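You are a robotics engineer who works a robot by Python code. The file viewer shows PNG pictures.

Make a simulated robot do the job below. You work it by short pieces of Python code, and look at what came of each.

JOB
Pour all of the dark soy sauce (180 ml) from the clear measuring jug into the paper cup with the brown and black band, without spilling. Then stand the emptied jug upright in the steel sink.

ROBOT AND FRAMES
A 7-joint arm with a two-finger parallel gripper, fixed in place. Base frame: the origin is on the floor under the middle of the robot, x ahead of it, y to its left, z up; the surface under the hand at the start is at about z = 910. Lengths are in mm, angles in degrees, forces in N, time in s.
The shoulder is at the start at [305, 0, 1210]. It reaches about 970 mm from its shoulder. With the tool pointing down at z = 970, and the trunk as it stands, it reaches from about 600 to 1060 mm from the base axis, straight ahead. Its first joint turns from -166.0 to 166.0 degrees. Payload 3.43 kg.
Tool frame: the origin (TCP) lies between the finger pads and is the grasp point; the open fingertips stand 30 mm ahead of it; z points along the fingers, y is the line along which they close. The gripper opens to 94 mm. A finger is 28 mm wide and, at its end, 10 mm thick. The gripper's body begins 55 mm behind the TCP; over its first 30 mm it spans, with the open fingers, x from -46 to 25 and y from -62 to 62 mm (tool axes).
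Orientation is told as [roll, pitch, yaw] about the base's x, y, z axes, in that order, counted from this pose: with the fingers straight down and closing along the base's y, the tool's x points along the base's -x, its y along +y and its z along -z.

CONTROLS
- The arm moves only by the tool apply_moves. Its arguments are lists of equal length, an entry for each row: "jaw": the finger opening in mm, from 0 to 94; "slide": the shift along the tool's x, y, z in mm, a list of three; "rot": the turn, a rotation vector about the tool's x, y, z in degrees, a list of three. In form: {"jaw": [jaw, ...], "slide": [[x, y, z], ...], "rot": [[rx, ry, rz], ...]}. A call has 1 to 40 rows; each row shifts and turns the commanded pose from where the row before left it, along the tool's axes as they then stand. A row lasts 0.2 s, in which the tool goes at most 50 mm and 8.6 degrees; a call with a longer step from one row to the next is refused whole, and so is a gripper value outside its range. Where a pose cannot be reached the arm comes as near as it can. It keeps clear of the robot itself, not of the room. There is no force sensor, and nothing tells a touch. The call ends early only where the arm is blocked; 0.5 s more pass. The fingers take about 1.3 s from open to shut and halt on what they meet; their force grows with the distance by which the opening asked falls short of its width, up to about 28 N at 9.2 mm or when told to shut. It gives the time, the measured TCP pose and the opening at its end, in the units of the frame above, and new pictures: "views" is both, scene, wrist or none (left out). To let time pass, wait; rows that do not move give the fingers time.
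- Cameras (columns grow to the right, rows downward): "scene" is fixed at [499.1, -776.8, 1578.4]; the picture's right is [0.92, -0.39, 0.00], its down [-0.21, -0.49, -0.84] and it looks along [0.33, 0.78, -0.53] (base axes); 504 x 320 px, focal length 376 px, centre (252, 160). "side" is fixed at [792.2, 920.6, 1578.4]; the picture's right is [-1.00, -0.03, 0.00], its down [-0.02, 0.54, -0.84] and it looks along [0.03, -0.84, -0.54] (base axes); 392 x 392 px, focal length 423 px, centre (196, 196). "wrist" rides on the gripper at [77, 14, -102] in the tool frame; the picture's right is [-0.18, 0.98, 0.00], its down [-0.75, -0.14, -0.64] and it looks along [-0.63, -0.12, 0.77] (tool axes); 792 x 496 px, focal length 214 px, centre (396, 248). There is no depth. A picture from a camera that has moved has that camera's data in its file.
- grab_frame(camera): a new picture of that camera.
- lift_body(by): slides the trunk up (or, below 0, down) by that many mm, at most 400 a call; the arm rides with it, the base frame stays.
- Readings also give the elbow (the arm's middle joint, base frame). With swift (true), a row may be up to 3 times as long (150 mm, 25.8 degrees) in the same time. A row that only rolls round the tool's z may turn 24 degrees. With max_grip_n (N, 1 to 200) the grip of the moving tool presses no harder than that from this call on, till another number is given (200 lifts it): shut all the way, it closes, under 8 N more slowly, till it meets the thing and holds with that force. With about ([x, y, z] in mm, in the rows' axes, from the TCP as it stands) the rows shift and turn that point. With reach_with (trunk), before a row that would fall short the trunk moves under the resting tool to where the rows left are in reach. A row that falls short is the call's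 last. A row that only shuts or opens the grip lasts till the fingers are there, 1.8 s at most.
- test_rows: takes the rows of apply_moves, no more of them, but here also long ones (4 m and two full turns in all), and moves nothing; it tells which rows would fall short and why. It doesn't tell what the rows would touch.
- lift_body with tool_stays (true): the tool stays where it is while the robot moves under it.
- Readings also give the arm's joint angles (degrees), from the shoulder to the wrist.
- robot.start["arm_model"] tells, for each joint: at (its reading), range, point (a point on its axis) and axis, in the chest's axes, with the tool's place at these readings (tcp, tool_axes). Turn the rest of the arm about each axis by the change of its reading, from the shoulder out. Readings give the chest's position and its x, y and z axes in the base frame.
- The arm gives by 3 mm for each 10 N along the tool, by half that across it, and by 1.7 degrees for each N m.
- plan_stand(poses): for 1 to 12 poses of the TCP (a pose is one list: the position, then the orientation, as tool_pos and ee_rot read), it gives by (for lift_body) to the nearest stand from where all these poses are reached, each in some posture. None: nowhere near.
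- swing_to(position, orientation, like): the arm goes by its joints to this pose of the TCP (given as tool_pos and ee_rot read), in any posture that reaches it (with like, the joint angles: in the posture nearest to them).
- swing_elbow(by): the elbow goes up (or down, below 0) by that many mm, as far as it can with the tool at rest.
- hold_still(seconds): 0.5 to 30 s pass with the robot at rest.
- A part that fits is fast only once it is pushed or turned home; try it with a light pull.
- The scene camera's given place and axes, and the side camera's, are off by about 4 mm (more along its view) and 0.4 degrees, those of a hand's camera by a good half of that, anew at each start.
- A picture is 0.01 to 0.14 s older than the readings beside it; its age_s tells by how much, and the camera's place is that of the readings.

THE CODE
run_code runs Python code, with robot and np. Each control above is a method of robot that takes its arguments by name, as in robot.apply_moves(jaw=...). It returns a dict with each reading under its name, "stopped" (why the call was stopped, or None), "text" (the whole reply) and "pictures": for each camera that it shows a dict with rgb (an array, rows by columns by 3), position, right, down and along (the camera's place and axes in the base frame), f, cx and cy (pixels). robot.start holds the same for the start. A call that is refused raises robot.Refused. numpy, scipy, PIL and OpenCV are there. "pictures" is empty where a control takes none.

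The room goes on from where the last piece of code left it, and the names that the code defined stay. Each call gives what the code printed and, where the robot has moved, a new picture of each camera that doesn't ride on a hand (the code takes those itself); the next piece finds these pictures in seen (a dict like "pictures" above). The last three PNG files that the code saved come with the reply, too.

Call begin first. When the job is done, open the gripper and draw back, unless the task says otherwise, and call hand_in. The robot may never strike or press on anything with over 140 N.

Request:
begin()

```text
The code runs in /workdir/runs/start0.
t: 0.0
tool_pos: [695.5, 17.9, 1359.9]
ee_rot: [-0.1, 0.2, 0.0]
gripper_width: 94.0
joint angles: [51.9, 113.9, -53.5, 104.4, 125.6, -115.2, 68.7]
elbow: [551.1, -265.9, 1394.2]
trunk travel left (down, up): [-325.0, 165.0]
chest position: [307.4, -0.9, 1208.6]
chest axes: [[1.0, 0.0, -0.0015], [0.0, 1.0, 0.0002], [0.0015, -0.0002, 1.0]]
at 0 s; pictures: scene, side
```

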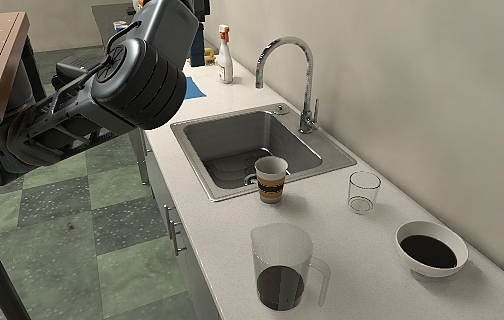

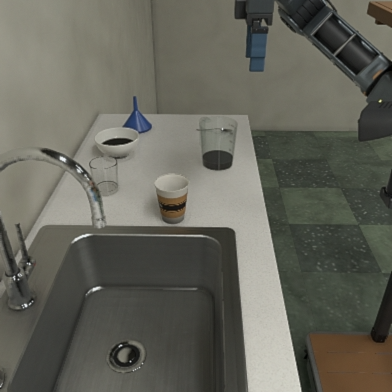

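```python
from PIL import Image
import json
print({k:(v if k!='pictures' else list(v)) for k,v in robot.start.items()})
def save(p,name,scale=3,crop=None):
    im=Image.fromarray(p['rgb'])
    if crop: im=im.crop(crop)
    im=im.resize((int(im.width*scale),int(im.height*scale)),Image.LANCZOS); im.save(name)
P={}
for c in ['scene','side','wrist']:
    r=robot.grab_frame(camera=c); P[c]=r['pictures'][c]
    print(c,{k:v for k,v in P[c].items() if k!='rgb'})
save(P['scene'],'a.png',3);save(P['side'],'b.png',3);save(P['wrist'],'c.png',2)
```

```text
{'stopped': None, 'text': 't: 0.0\ntool_pos: [695.5, 17.9, 1359.9]\nee_rot: [-0.1, 0.2, 0.0]\ngripper_width: 94.0\njoint angles: [51.9, 113.9, -53.5, 104.4, 125.6, -115.2, 68.7]\nelbow: [551.1, -265.9, 1394.2]\ntrunk travel left (down, up): [-325.0, 165.0]\nchest position: [307.4, -0.9, 1208.6]\nchest axes: [[1.0, 0.0, -0.0015], [0.0, 1.0, 0.0002], [0.0015, -0.0002, 1.0]]', 't': 0.0, 'tool_pos': [695.5, 17.9, 1359.9], 'ee_rot': [-0.1, 0.2, 0.0], 'gripper_width': 94.0, 'joint angles': [51.9, 113.9, -53.5, 104.4, 125.6, -115.2, 68.7], 'elbow': [551.1, -265.9, 1394.2], 'trunk travel left (down, up)': [-325.0, 165.0], 'chest position': [307.4, -0.9, 1208.6], 'chest axes': [[1.0, 0.0, -0.0015], [0.0, 1.0, 0.0002], [0.0015, -0.0002, 1.0]], 'pictures': ['scene', 'wrist', 'side'], 'arm_model': {'at': [51.85, 113.9, -53.54, 104.42, 125.63, -115.16, 68.75], 'range': [[-164.0, 164.0], [-84.0, 124.0], [-147.0, 147.0], [2.0, 147.0], [-164.0, 164.0], [-115.0, 115.0], [-172.0, 172.0]], 'point': [[-2.0, 0.3, 101.3], [-1.8, 0.3, 1.3], [66.4, -86.6, 50.4], [244.3, -262.5, 186.1], [307.7, -186.6, 255.4], [387.2, 18.3, 358.8], [387.3, 18.3, 288.8]], 'axis': [[0.0015, -0.0002, -1.0], [-0.7864, -0.6177, -0.001], [0.5641, -0.7189, 0.4061], [-0.6697, -0.1107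, 0.7343], [0.3273, 0.8436, 0.4257], [0.932, -0.3626, 0.0019], [0.0019, -0.0002, -1.0]], 'slides': [False, False, False, False, False, False, False], 'tcp': [387.6, 18.2, 153.8], 'tool_axes': [[-1.0, 0.0001, -0.0019], [0.0001, 1.0, -0.0002], [0.0019, -0.0002, -1.0]]}}
scene {'position': array([ 499.1, -776.8, 1578.4]), 'right': array([ 0.9193, -0.3936,  0.    ]), 'down': array([-0.2104, -0.4915, -0.845 ]), 'along': array([ 0.3326,  0.7768, -0.5347]), 'f': 376.1, 'cx': 252.0, 'cy': 160.0, 'age_s': 0.025}
side {'position': array([ 792.2,  920.6, 1578.4]), 'right': array([-0.9996, -0.03  ,  0.    ]), 'down': array([-0.0162,  0.5412, -0.8407]), 'along': array([ 0.0252, -0.8404, -0.5414]), 'f': 422.7, 'cx': 196.0, 'cy': 196.0, 'age_s': 0.024}
wrist {'position': array([ 620.9,   32.6, 1461.2]), 'right': array([1.851e-01, 9.827e-01, 2.000e-04]), 'down': array([ 0.7544, -0.1422,  0.6409]), 'along': array([ 0.6298, -0.1185, -0.7677]), 'f': 213.7, 'cx': 396.0, 'cy': 248.0, 'age_s': 0.031}
at 0 s; pictures: a.png, b.png, c.png
```

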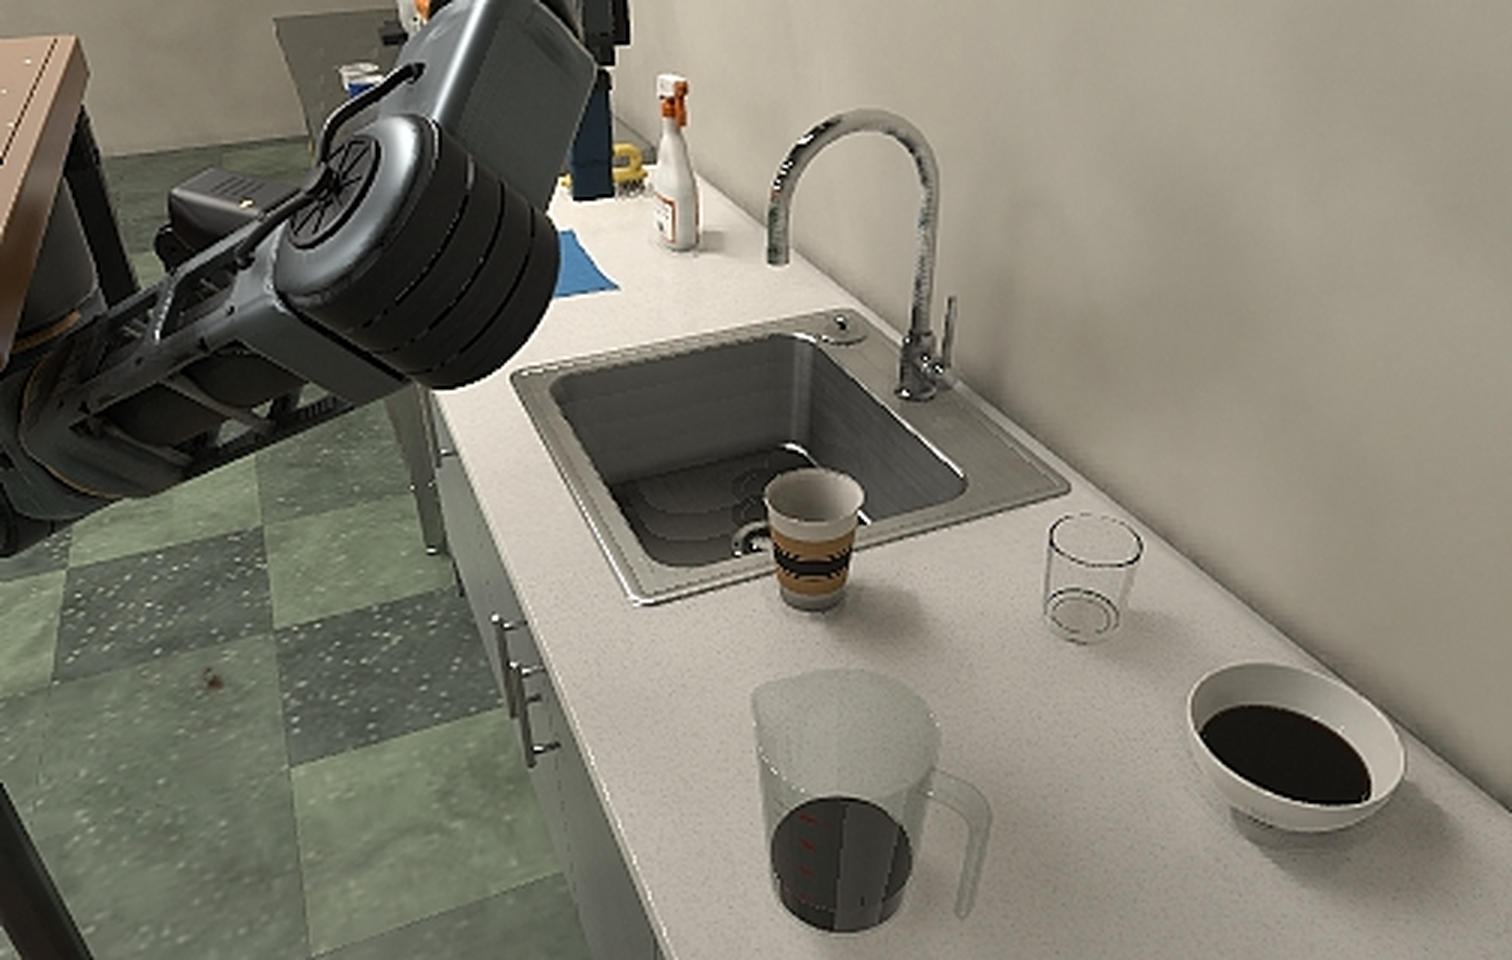

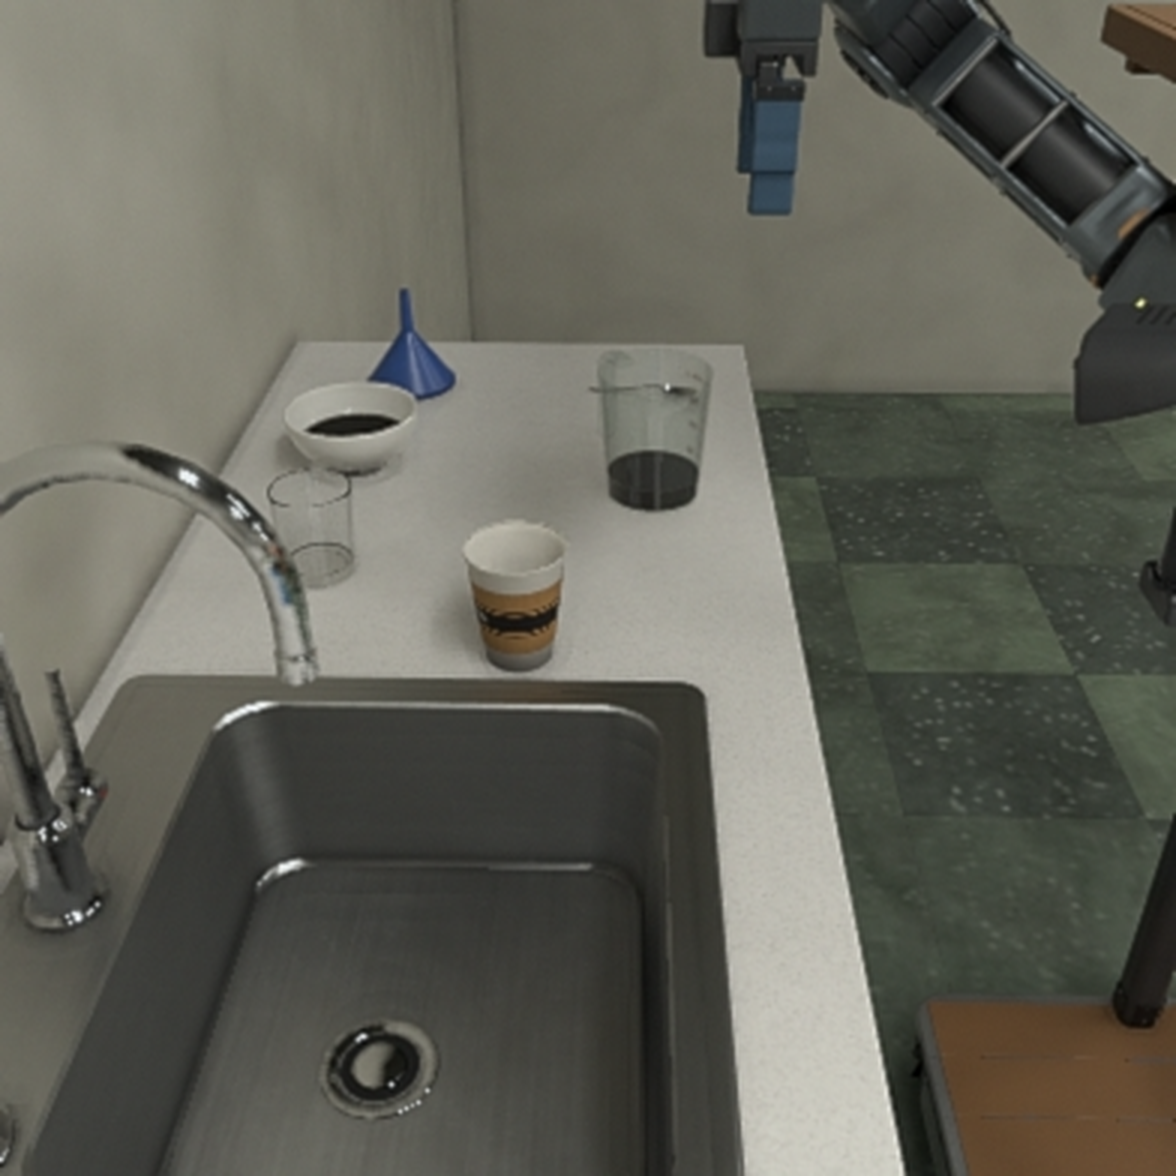

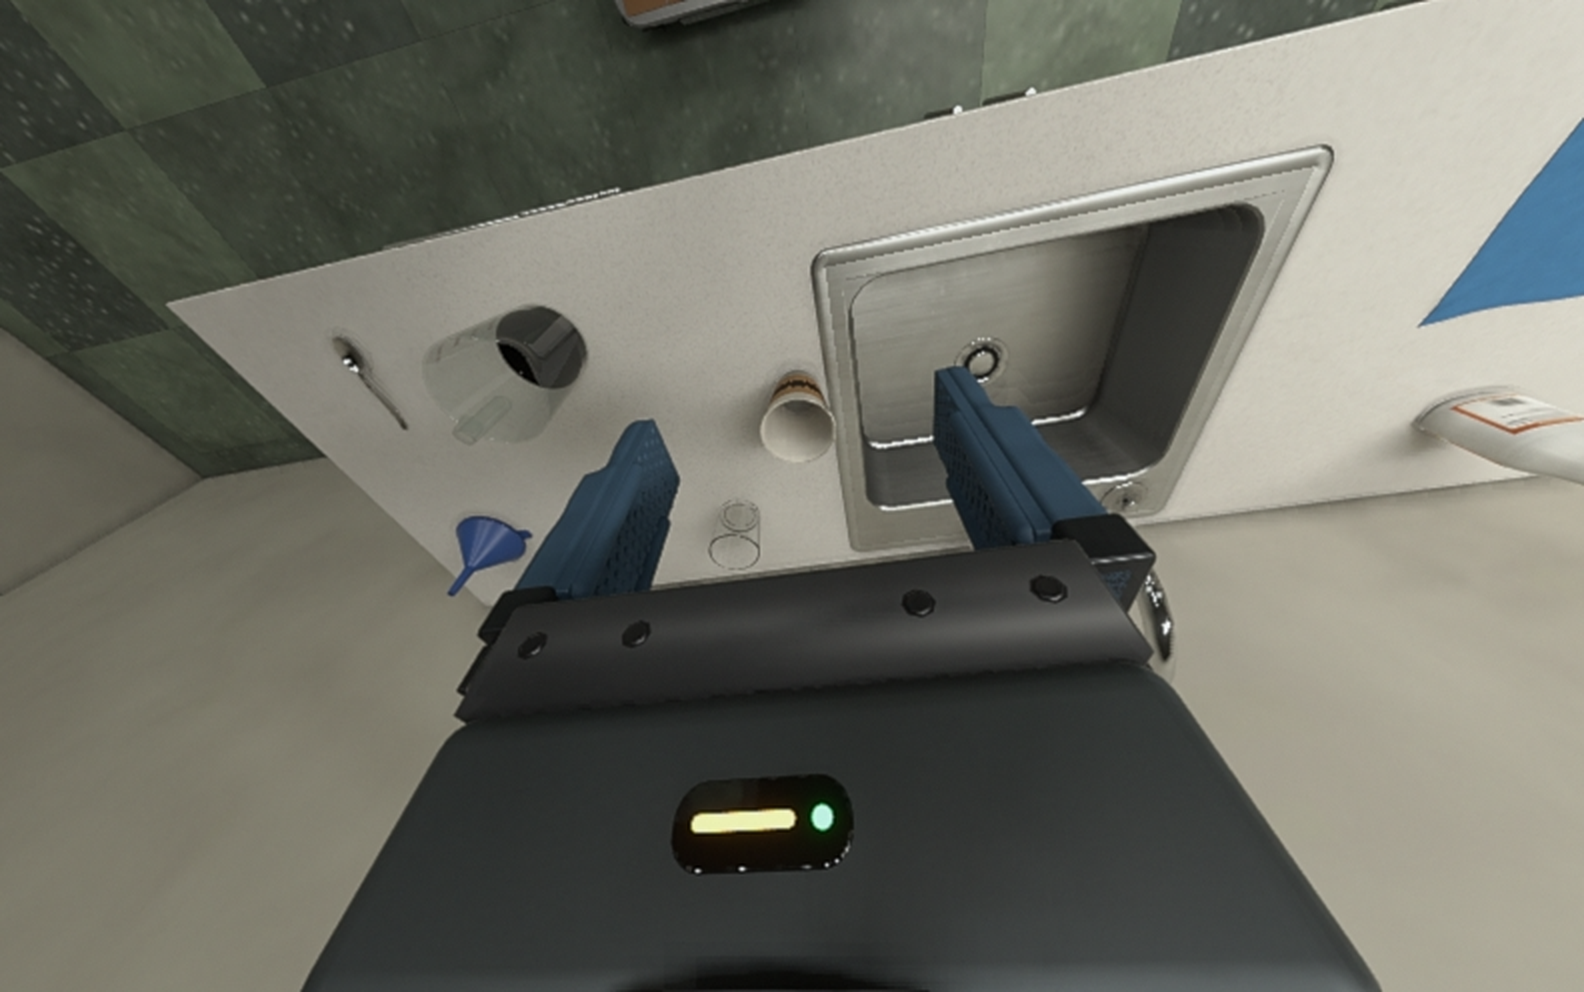

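```python
from scipy.spatial.transform import Rotation as Rot
np.set_printoptions(precision=1,suppress=True,linewidth=160)
def ray(p,u,v):
    d=p['along']+p['right']*(u-p['cx'])/p['f']+p['down']*(v-p['cy'])/p['f']
    return np.array(p['position'],float),d/np.linalg.norm(d)
def onz(p,u,v,z):
    o,d=ray(p,u,v); return o+d*(z-o[2])/d[2]
def proj(p,X):
    X=np.atleast_2d(X)-p['position']
    z=X@p['along']; return np.stack([p['cx']+p['f']*(X@p['right'])/z,p['cy']+p['f']*(X@p['down'])/z],-1)
def tri(*obs):
    A=np.zeros((3,3));b=np.zeros(3);rs=[]
    for p,u,v in obs:
        o,d=ray(p,u,v);M=np.eye(3)-np.outer(d,d);A+=M;b+=M@o;rs.append((o,M))
    X=np.linalg.solve(A,b)
    return X,np.array([np.linalg.norm(M@(X-o)) for o,M in rs])
S,D,W=P['scene'],P['side'],P['wrist']
print('cup rim',tri((S,814/3,495/3),(D,515/3,548/3),(W,797/2,429/2)))
print('sink corner',tri((S,637/3,604/3),(D,704/3,684/3),(W,815/2,254/2)))
print('drain',tri((D,381/3,1068/3),(W,982/2,360/2)))
print('jug liquid',tri((S,842/3,850/3),(D,653/3,467/3)))
print('faucet tip',tri((S,778/3,262/3),(D,299/3,678/3)))
print('faucet top',tri((S,865/3,110/3),(D,100/3,445/3)))
print('counter corner',tri((D,744/3,346/3),(W,167/2,302/2)))
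save(S,'a.png',8,(230,200,350,320));save(D,'b.png',8,(140,100,260,230));save(W,'c.png',8,(190,130,320,240))
```

```text
cup rim (array([ 883.3,  -10.1, 1019.3]), array([1.6, 0.9, 0.9]))
sink corner (array([722.4,  38. , 911.8]), array([3.4, 4.5, 2.5]))
drain (array([971.3, 303.4, 737.8]), array([1., 1.]))
jug liquid (array([ 759.7, -316.6,  940.4]), array([1.5, 1.5]))
faucet tip (array([ 987.9,  304.5, 1113.2]), array([0.8, 0.8]))
faucet top (array([1082.3,  297.5, 1268.4]), array([3.3, 3.3]))
counter corner (array([ 627.9, -740.7,  911.1]), array([1.8, 1.8]))
at 0 s; pictures: a.png, b.png, c.png
```

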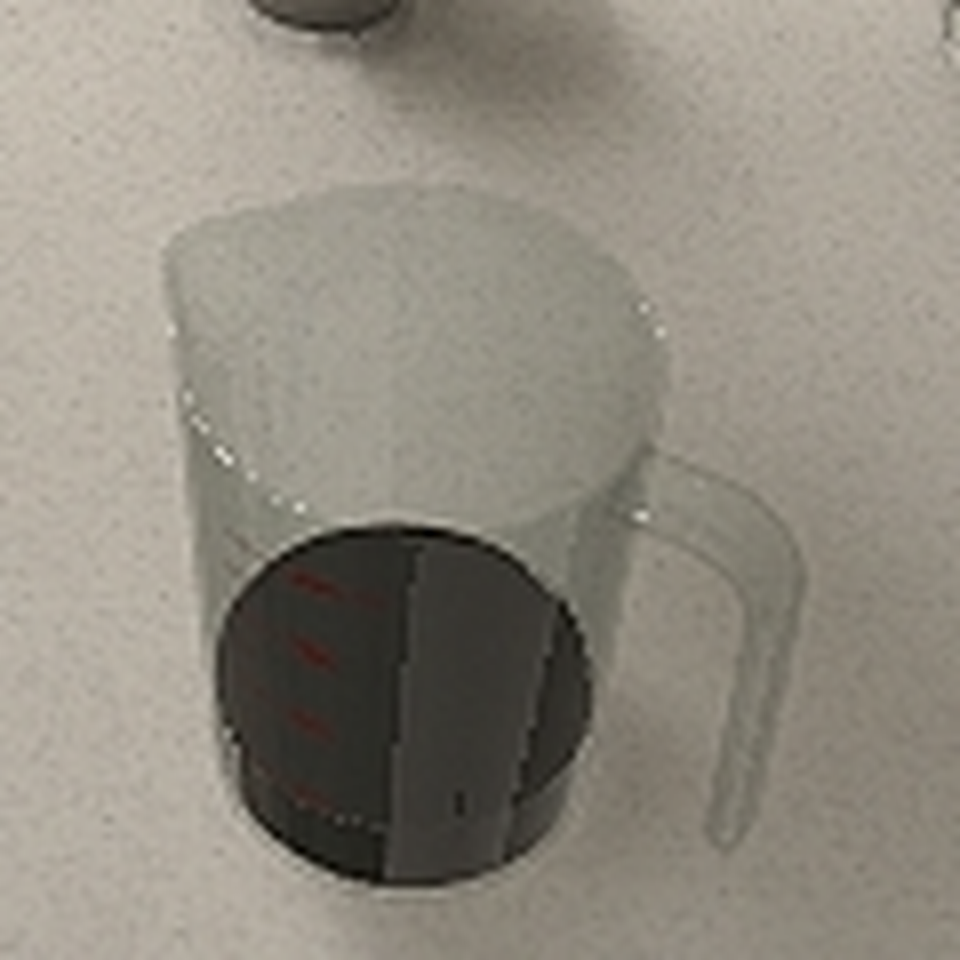

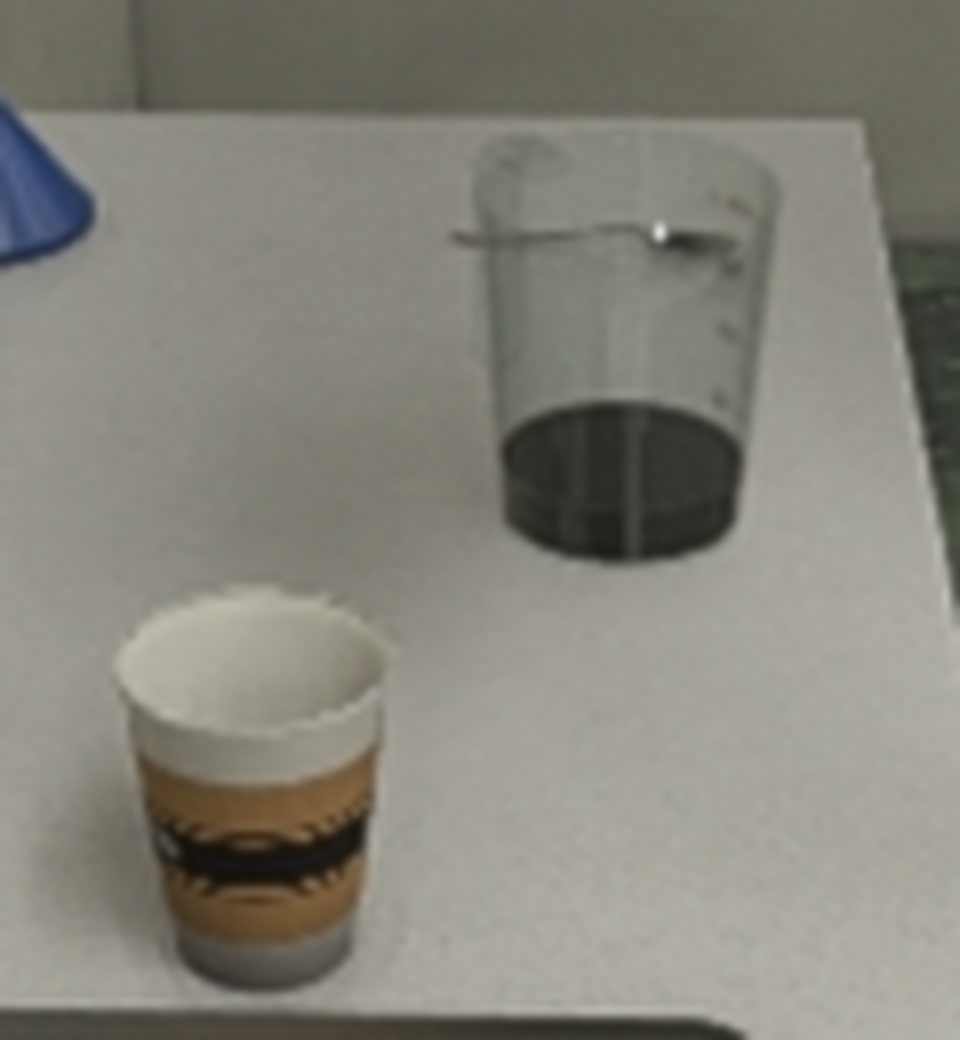

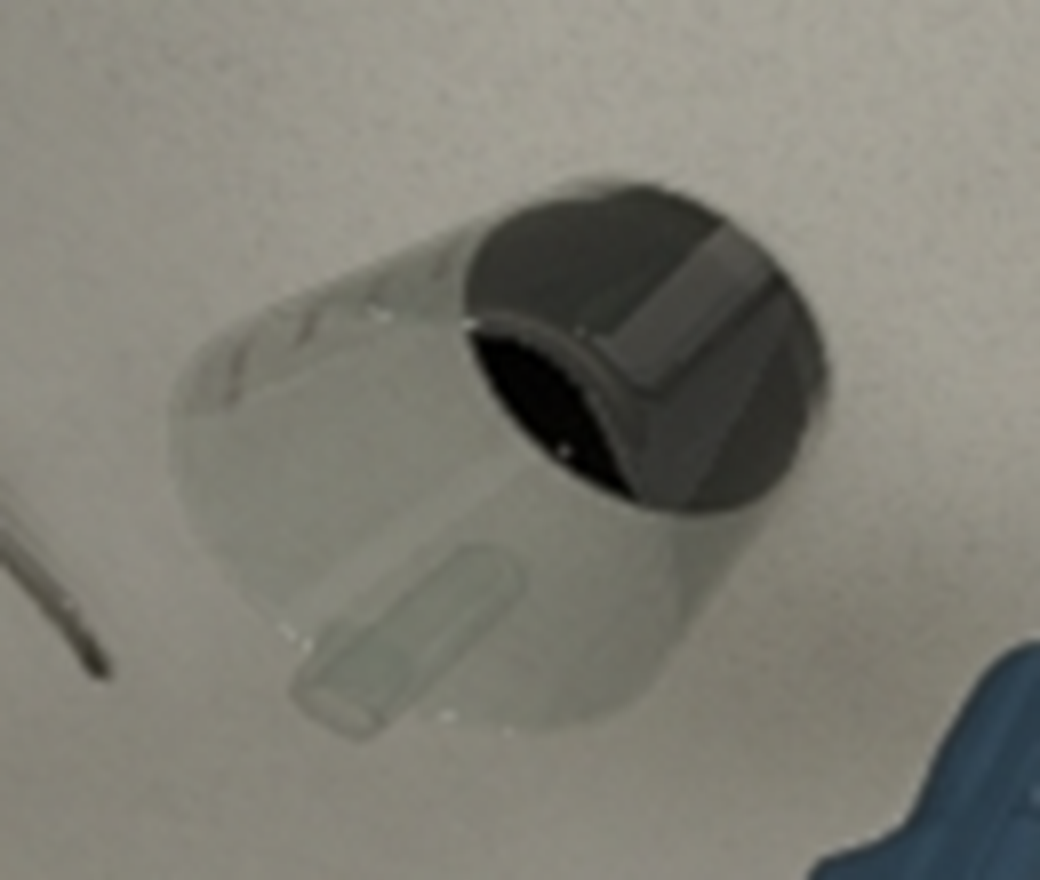

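```python
from scipy.spatial.transform import Slerp
R0=np.diag([-1.,1,-1])
def rpy2R(e): return Rot.from_euler('xyz',e,degrees=True).as_matrix()@R0
def R2rpy(R): return Rot.from_matrix(R@R0.T).as_euler('xyz',degrees=True)
class St: pass
st=St(); st.p=np.array(robot.start['tool_pos']); st.R=rpy2R(robot.start['ee_rot']); st.jaw=94; st.last=robot.start
def show(r):
    print('t',r['t'],'pos',r['tool_pos'],'rot',r['ee_rot'],'w',r['gripper_width'],'q',r['joint angles'],'elbow',r['elbow'],'chestz',r['chest position'][2],'stopped',r['stopped'])
def rows_for(poses,p=None,R=None):
    p=st.p if p is None else p; R=st.R if R is None else R
    sl=[];ro=[]
    for (p2,R2) in poses:
        sl.append((R.T@(p2-p)).tolist()); ro.append(Rot.from_matrix(R.T@R2).as_rotvec(degrees=True).tolist()); p,R=p2,R2
    return sl,ro
def line(p2,R2=None,v=25,w=5,p=None,R=None,ease=True):
    p=st.p if p is None else p; R=st.R if R is None else R
    p2=np.array(p2,float); R2=R if R2 is None else R2
    rv=Rot.from_matrix(R.T@R2).as_rotvec()
    n=max(np.linalg.norm(p2-p)/v,np.degrees(np.linalg.norm(rv))/w,1)
    n=int(np.ceil(n*(1.57 if ease else 1)))
    s=np.arange(1,n+1)/n
    if ease: s=(1-np.cos(np.pi*s))/2
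    return [(p+(p2-p)*a,R@Rot.from_rotvec(rv*a).as_matrix()) for a in s]
def run(poses,jaw=None,**kw):
    if jaw is not None: st.jaw=jaw
    for i in range(0,len(poses),40):
        ch=poses[i:i+40]; sl,ro=rows_for(ch)
        r=robot.apply_moves(jaw=[st.jaw]*len(ch),slide=sl,rot=ro,**kw); st.last=r
        st.p,st.R=ch[-1]
        err=np.array(r['tool_pos'])-st.p; er=np.degrees(Rot.from_matrix(st.R.T@rpy2R(r['ee_rot'])).magnitude())
        if r['stopped'] or np.linalg.norm(err)>6 or er>3:
            print('!!',r['text']); sync(r); raise RuntimeError('move deviates')
    show(r); print('  err',err,round(er,2)); return r
def sync(r):
    st.p=np.array(r['tool_pos'],float); st.R=rpy2R(r['ee_rot']); st.last=r
def test(poses):
    sl,ro=rows_for(poses); r=robot.test_rows(jaw=[st.jaw]*len(poses),slide=sl,rot=ro); print(r['text'])
def grab(c='wrist'): return robot.grab_frame(camera=c)['pictures'][c]
# kinematic model
AM=robot.start['arm_model']; q0=np.array(AM['at']); AX=np.array(AM['axis']); AX/=np.linalg.norm(AX,axis=1)[:,None]; PT=np.array(AM['point']); RNG=np.array(AM['range'])
def fk(q,chest):
    R=np.eye(3);t=np.zeros(3);pts=[];axs=[]
    for i in range(7):
        pts.append(R@PT[i]+t+chest);axs.append(R@AX[i])
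        Ri=Rot.from_rotvec(AX[i]*np.radians(q[i]-q0[i])).as_matrix()
        t=t+R@(PT[i]-Ri@PT[i]);R=R@Ri
    return R@np.array(AM['tcp'])+t+chest,R@np.array(AM['tool_axes']).T,np.array(pts),np.array(axs)
print(fk(q0,np.array(robot.start['chest position'])))
tgt=(np.array([800,-300,1260.]),rpy2R([0,0,0]))
test([tgt])
```

```text
(array([ 695. ,   17.3, 1362.4]), array([[-1.,  0.,  0.],
       [ 0.,  1., -0.],
       [-0., -0., -1.]]), array([[ 305.4,   -0.6, 1309.9],
       [ 305.6,   -0.6, 1209.9],
       [ 373.8,  -87.5, 1259. ],
       [ 551.7, -263.4, 1394.7],
       [ 615.1, -187.5, 1464. ],
       [ 694.6,   17.4, 1567.4],
       [ 694.7,   17.4, 1497.4]]), array([[ 0. , -0. , -1. ],
       [-0.8, -0.6, -0. ],
       [ 0.6, -0.7,  0.4],
       [-0.7, -0.1,  0.7],
       [ 0.3,  0.8,  0.4],
       [ 0.9, -0.4,  0. ],
       [ 0. , -0. , -1. ]]))
every row is in reach
at 0 s; pictures: scene, side
```

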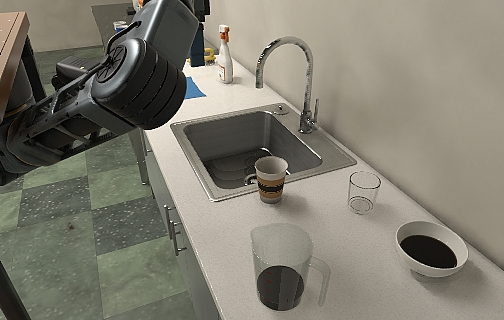

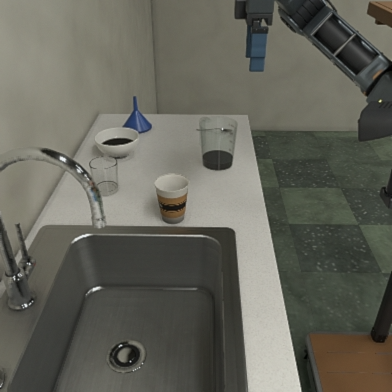

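```python
r=run(line([805,-385,1190],rpy2R([0,0,-50]),v=40,w=6))
W1=grab(); save(W1,'c.png',2)
```

```text
t 4.6 pos [805.2, -383.8, 1192.9] rot [0.2, 0.2, -49.9] w 94.0 q [73.1, 104.2, -80.9, 73.2, 101.5, -102.4, 52.5] elbow [454.4, -360.3, 1314.9] chestz 1208.1 stopped None
  err [0.2 1.2 2.9] 0.3
at 5 s; pictures: scene, side, c.png
```

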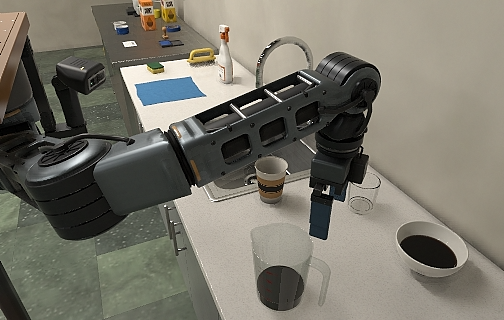

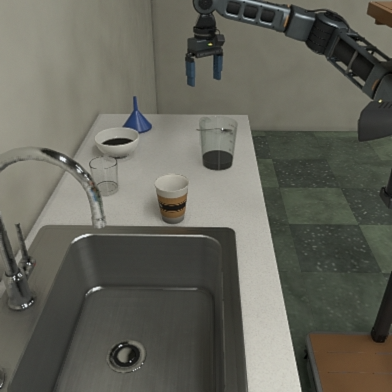

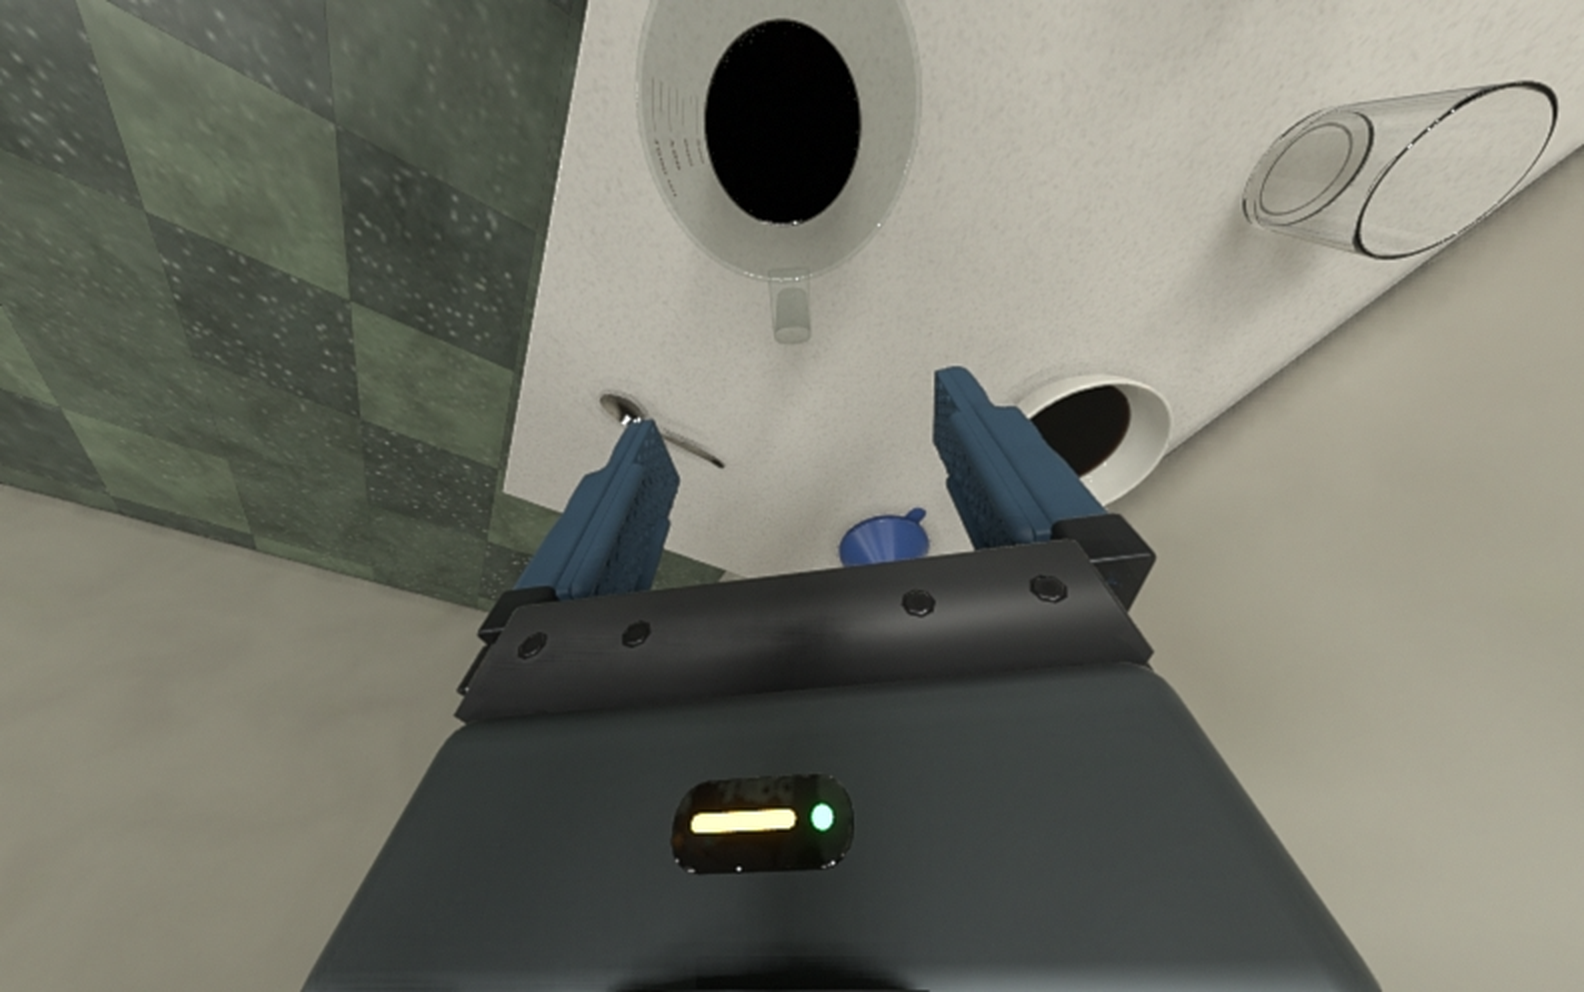

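```python
r=run(line([745,-320,1180],rpy2R([0,0,-50]),v=30,w=6)); robot.hold_still(seconds=0.5)
W2=grab(); save(W2,'a.png',4,(260,0,540,260))
r=run(line([720,-350,1150],rpy2R([0,0,10]),v=30,w=6)); robot.hold_still(seconds=0.5)
W3=grab(); save(W3,'b.png',2)
```

```text
t 6.1 pos [746.6, -320.8, 1181.5] rot [0.1, 0.1, -49.9] w 94.0 q [82.0, 104.2, -78.4, 95.1, 105.5, -99.7, 65.8] elbow [396.2, -379.5, 1321.0] chestz 1210.3 stopped None
  err [ 1.6 -0.8  1.5] 0.17
t 10.2 pos [719.7, -350.2, 1151.2] rot [0.0, 0.1, 10.2] w 94.0 q [86.3, 99.9, -78.3, 97.5, 101.5, -100.1, 3.1] elbow [368.5, -390.4, 1285.7] chestz 1210.1 stopped None
  err [-0.3 -0.2  1.2] 0.22
at 11 s; pictures: scene, side, a.png, b.png
```

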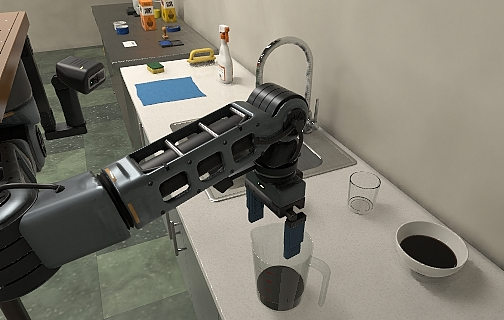

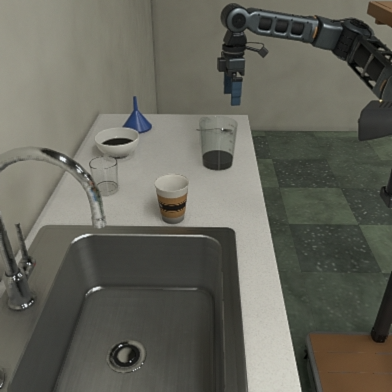

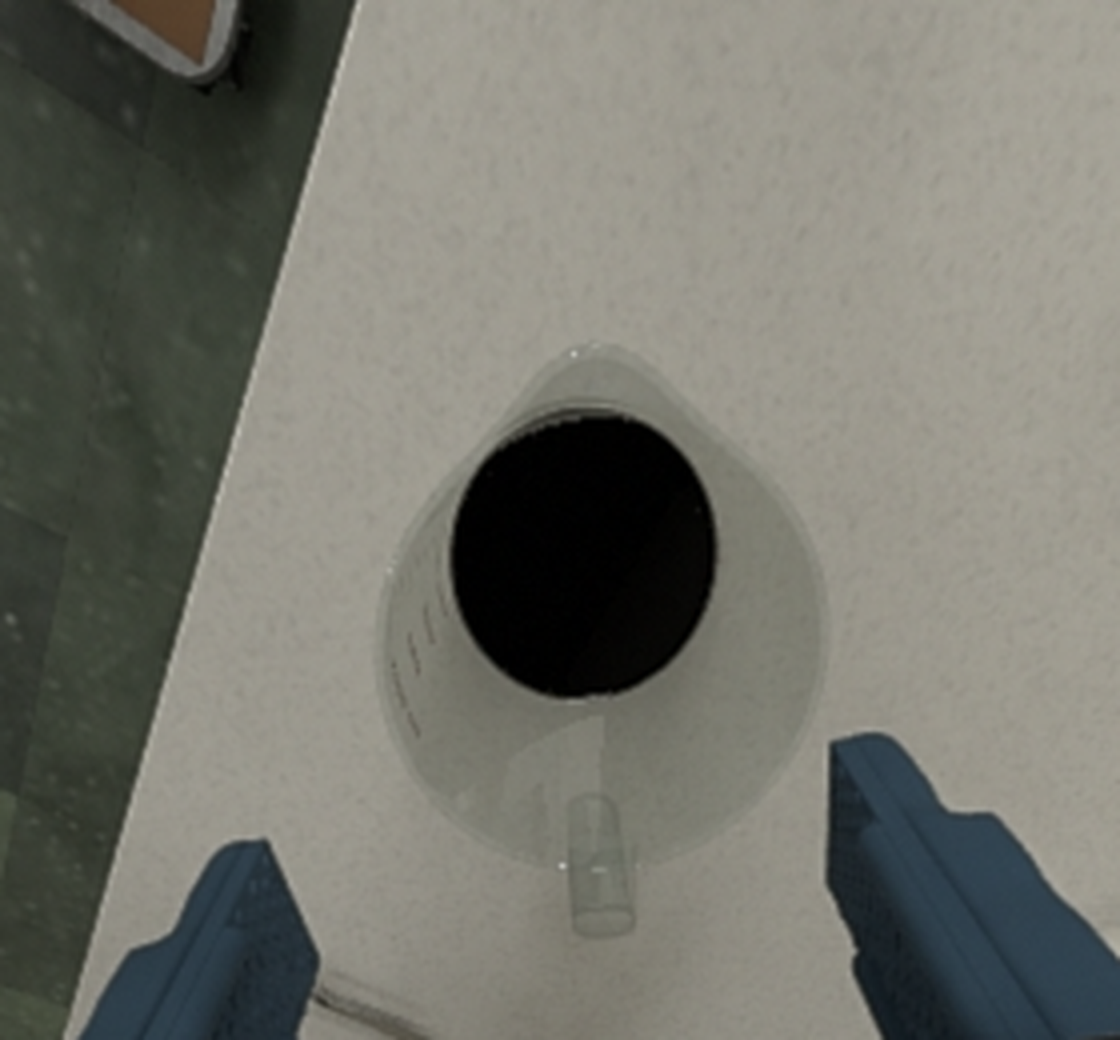

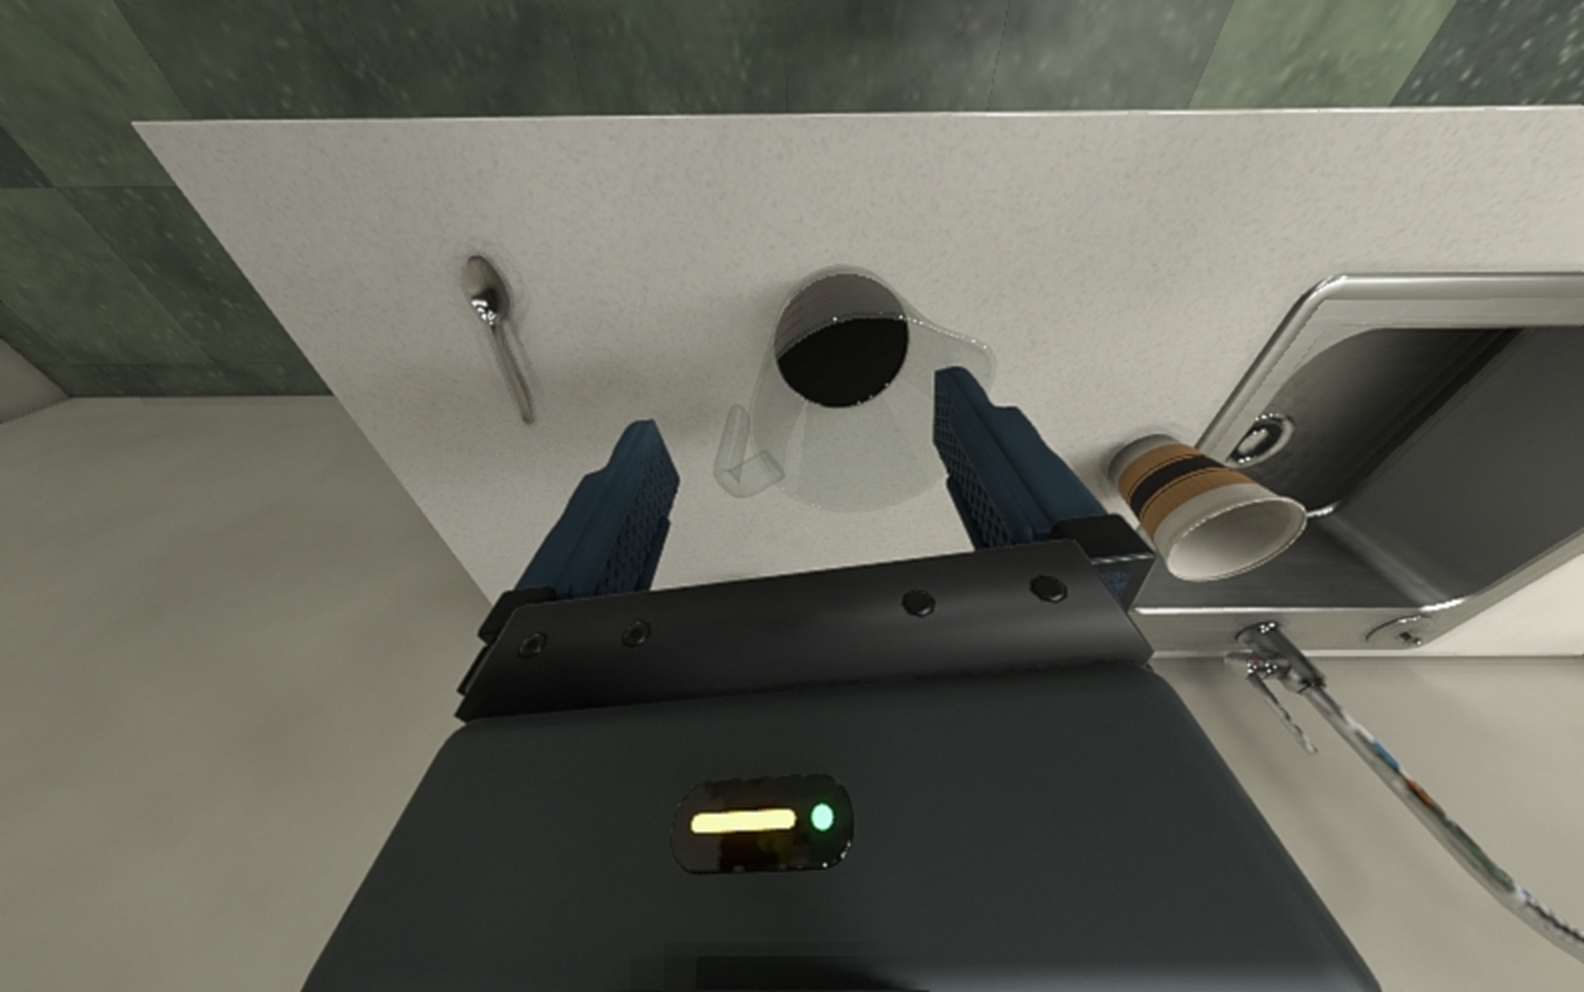

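```python
from PIL import ImageOps, ImageDraw
def savec(p,name,scale,crop,lo=70,hi=200,curves=None):
    a=np.clip((p['rgb'].astype(float)-lo)/(hi-lo),0,1)*255
    im=Image.fromarray(a.astype(np.uint8)).crop(crop); im=im.resize((int(im.width*scale),int(im.height*scale)),Image.BICUBIC)
    if curves is not None:
        d=ImageDraw.Draw(im)
        for c in curves:
            uv=(proj(p,c)-np.array(crop[:2]))*scale
            if len(uv)==1: d.ellipse([uv[0,0]-3,uv[0,1]-3,uv[0,0]+3,uv[0,1]+3],outline=(255,0,0))
            else: d.line([tuple(x) for x in uv],fill=(255,0,0),width=1)
    im.save(name)
savec(W3,'a.png',7,(345,125,505,265),110,210)
savec(W1,'b.png',6,(310,0,470,180),110,210)
savec(W2,'c.png',6,(340,75,480,245),90,180)
```

```text
at 11 s; pictures: a.png, b.png, c.png
```

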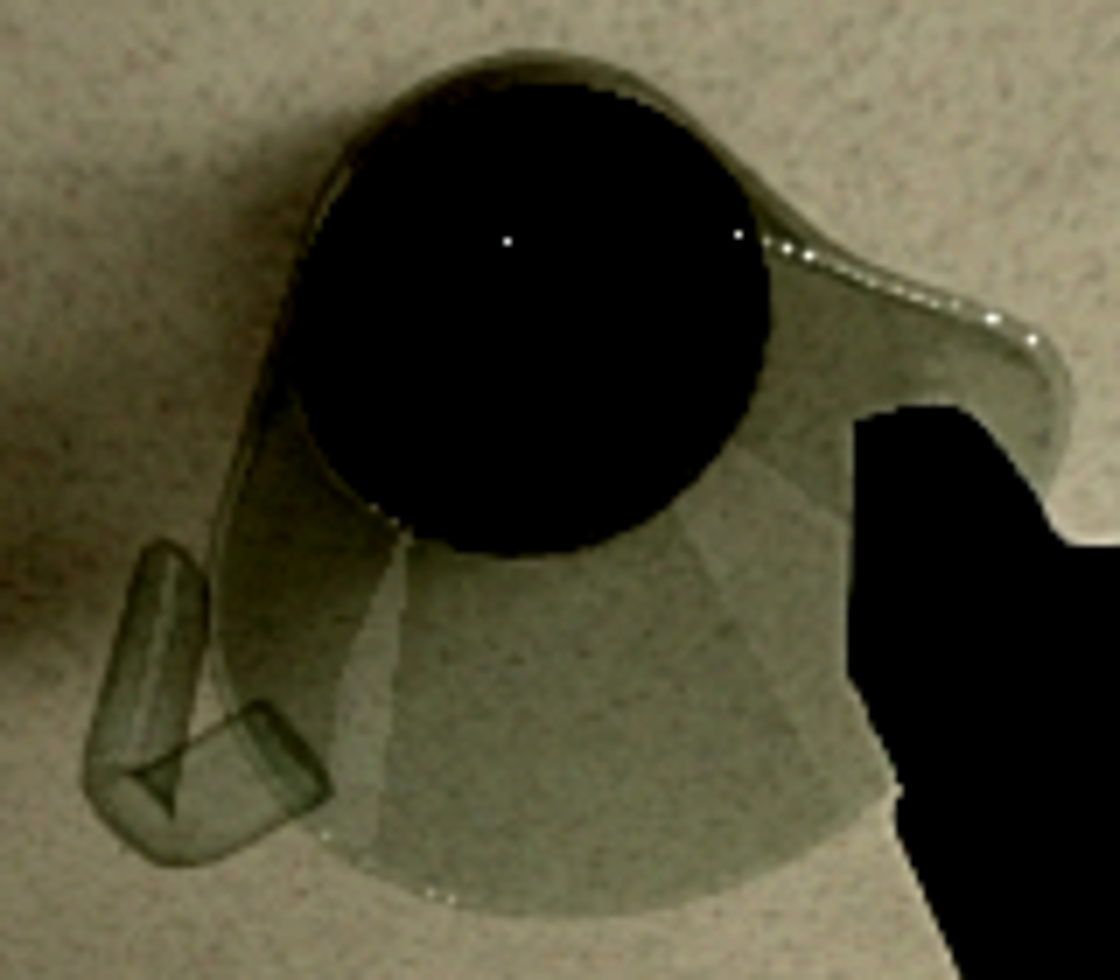

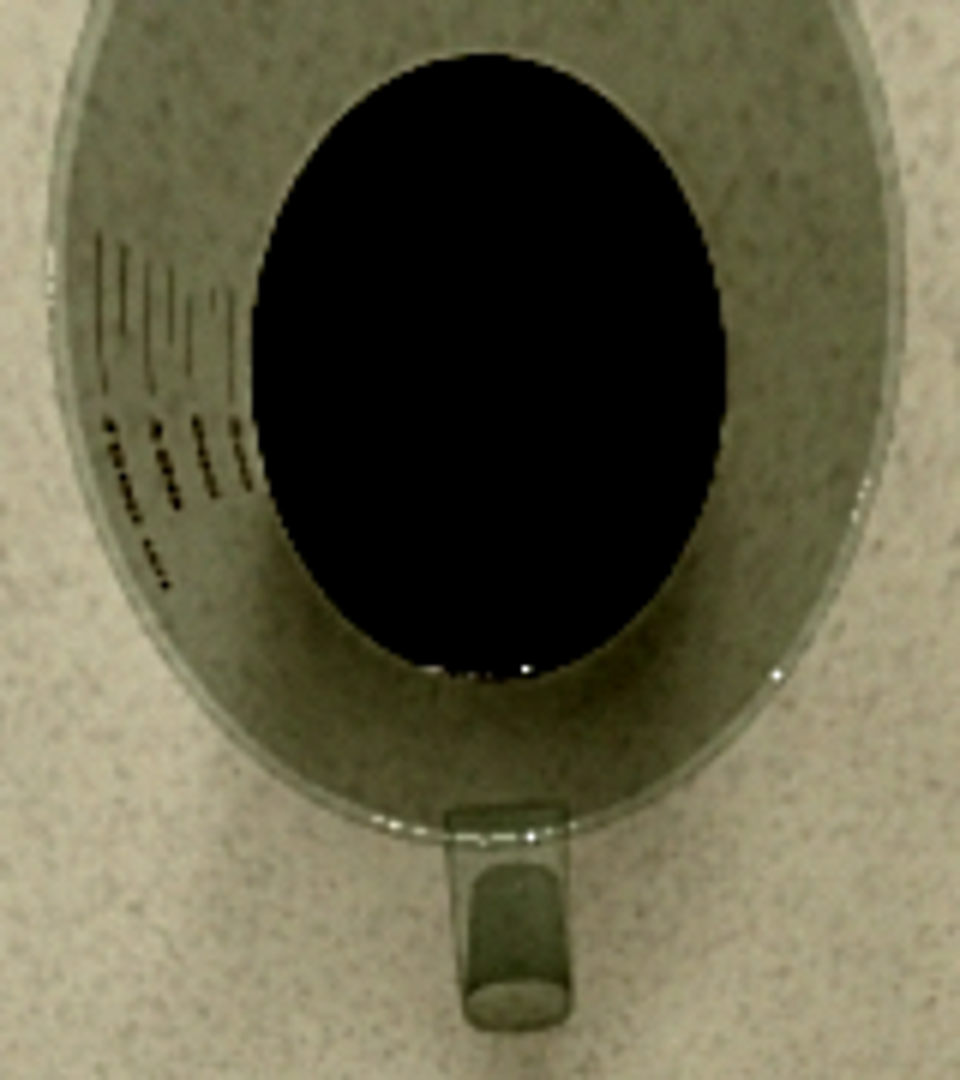

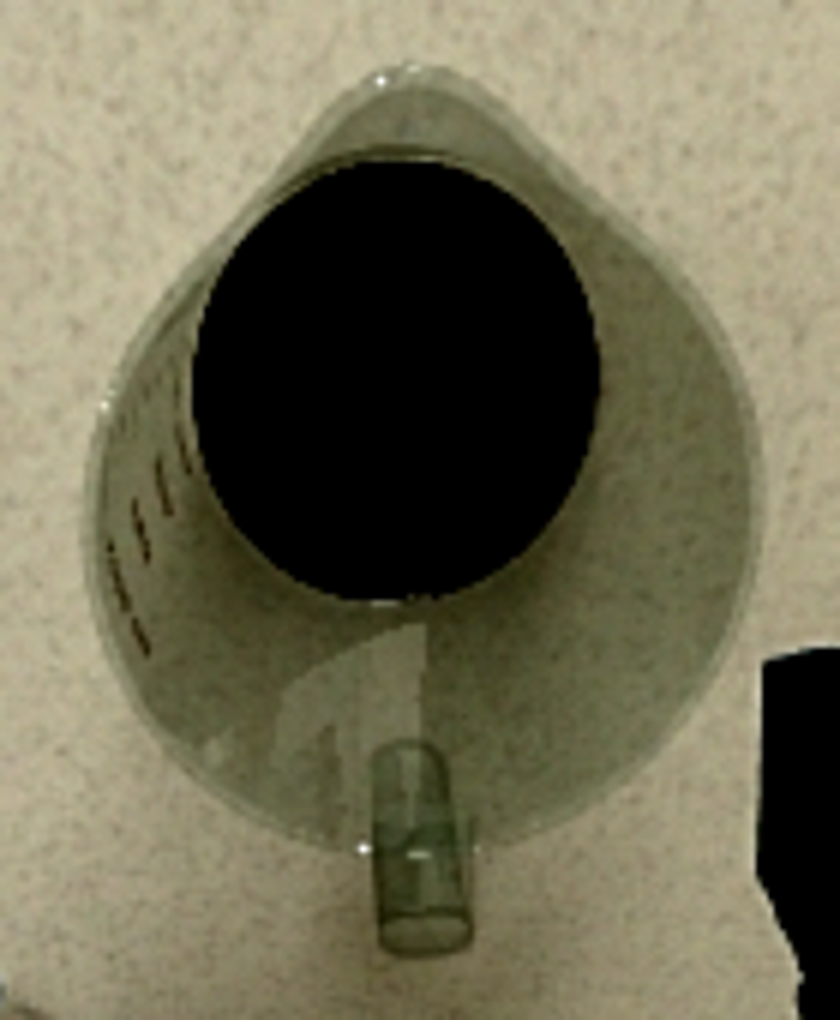

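```python
from scipy.optimize import least_squares
def cv(pts,scale,x0,y0): return [(x0+u/scale,y0+v/scale) for u,v in pts]
rim={ 'W1':(W1,cv([(88,0),(55,150),(47,280),(65,440),(130,600),(240,745),(370,826),(500,845),(640,800),(780,680),(870,500),(905,300),(893,130)],6,310,0)),
 'W2':(W2,cv([(104,400),(82,530),(105,660),(170,765),(270,835),(560,825),(680,735),(750,610),(766,490),(740,370),(680,280)],6,340,75)),
 'W3':(W3,cv([(212,600),(225,690),(330,845),(440,900),(570,917),(700,895),(820,845)],7,345,125)),
 'S':(S,cv([(420,182),(520,200),(620,268),(668,360),(650,440),(190,405),(230,465),(300,512)],8,230,200))}
def res(x):
    o=[]
    for k,(p,pts) in rim.items():
        for u,v in pts:
            X=onz(p,u,v,x[2]); o.append((np.hypot(X[0]-x[0],X[1]-x[1])-x[3])*(0.4 if k=='S' else 1))
    return o
f=least_squares(res,[760,-317,1060,60]); print(f.x,np.array(res(f.x)))
JC=f.x[:2]; JZ=f.x[2]; JR=f.x[3]
def c1(p,u,v,s,x0,y0): return (p,x0+u/s,y0+v/s)
w1=lambda u,v:c1(W1,u,v,6,310,0); w2=lambda u,v:c1(W2,u,v,6,340,75); w3=lambda u,v:c1(W3,u,v,7,345,125); sc=lambda u,v:c1(S,u,v,8,230,200)
def pol(X): d=X[:2]-JC; return np.array([np.hypot(*d),np.degrees(np.arctan2(d[1],d[0])),X[2]])
for n,o in {'spout':[w2(412,62),w3(1062,362),sc(168,245)],'hbot':[w1(515,880),w2(410,755),w3(172,562),sc(727,838)],'hcorner':[w1(517,1005),w2(426,935),w3(135,808),sc(780,575)],'hroot':[w1(507,812),w3(290,750),sc(640,480)]}.items():
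    X,e=tri(*o); print(n,X,e,pol(X))
print(pol(onz(*w2(412,62),JZ)),pol(onz(*w3(1062,362),JZ)))
print('width',np.linalg.norm(onz(*w1(462,1003),1040)-onz(*w1(573,1000),1040)))
liq={'W1':(W1,cv([(490,54),(252,360),(726,360),(495,680),(320,130),(665,140)],6,310,0)),'W2':(W2,cv([(194,390),(600,370),(395,601),(540,545),(255,545)],6,340,75)),'W3':(W3,cv([(530,557),(700,490),(370,505)],7,345,125))}
rim0=rim; rim=liq; f2=least_squares(res,[760,-317,940,45]); print(f2.x,np.array(res(f2.x))); rim=rim0
```

```text
[ 761.5 -315.4 1055.9   59.4] [-0.4 -0.9 -0.8 -0.3 -0.8 -0.5 -0.2 -0.3 -0.9 -0.2 -0.2  0.1  0.3  0.5  0.4  1.1  1.9  1.9  0.8  1.2  1.   0.4  0.1 -0.6 -1.2 -1.3 -0.3 -0.2 -0.3 -0.6  0.7
 -0.9 -0.7 -1.1 -0.4  0.   0.2  0.8  1. ]
spout [ 722.  -254.8 1050.7] [0.9 0.8 1.6] [  72.4  123.1 1050.7]
hbot [ 812.7 -394.8  940.9] [0.6 1.8 0.7 2.1] [ 94.4 -57.2 940.9]
hcorner [ 813.4 -394.3 1033.7] [0.5 0.7 0.9 0.7] [  94.4  -56.7 1033.7]
hroot [ 793.8 -363.4 1042.3] [0.8 0.3 0.7] [  57.8  -56.1 1042.3]
[  71.8  122.9 1055.9] [  71.3  124.8 1055.9]
width 21.71874308923684
[ 762.2 -315.   943.1   49.6] [-1.2 -0.7 -0.4  0.4  0.2  0.9  0.7 -0.8 -0.7  1.4  0.5 -1.1  1.3 -0.6]
at 11 s; pictures: none, as the robot has not moved
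```

```python
r=run(line([760,-200,1190],rpy2R([0,0,0]),v=35,w=6)+line([850,-10,1160],rpy2R([0,0,0]),v=35,w=6,p=np.array([760,-200,1190.]),R=rpy2R([0,0,0]))); robot.hold_still(seconds=0.5)
W4=grab(); save(W4,'a.png',2)
r=run(line([850,120,1150],rpy2R([0,0,0]),v=30,w=6)); robot.hold_still(seconds=0.5)
W5=grab(); save(W5,'b.png',2)
```

```text
t 15.2 pos [849.6, -8.5, 1161.9] rot [0.2, -0.1, 0.1] w 94.0 q [47.9, 107.1, -83.7, 96.4, 107.8, -93.7, 50.0] elbow [591.4, -258.6, 1335.5] chestz 1208.6 stopped None
  err [-0.4  1.5  1.9] 0.25
t 17.5 pos [851.4, 119.8, 1151.1] rot [0.2, -0.1, 0.1] w 94.0 q [33.2, 107.6, -86.4, 94.1, 107.8, -91.9, 61.7] elbow [644.3, -175.8, 1332.5] chestz 1209.1 stopped None
  err [ 1.4 -0.2  1.1] 0.25
at 18 s; pictures: scene, side, a.png, b.png
```

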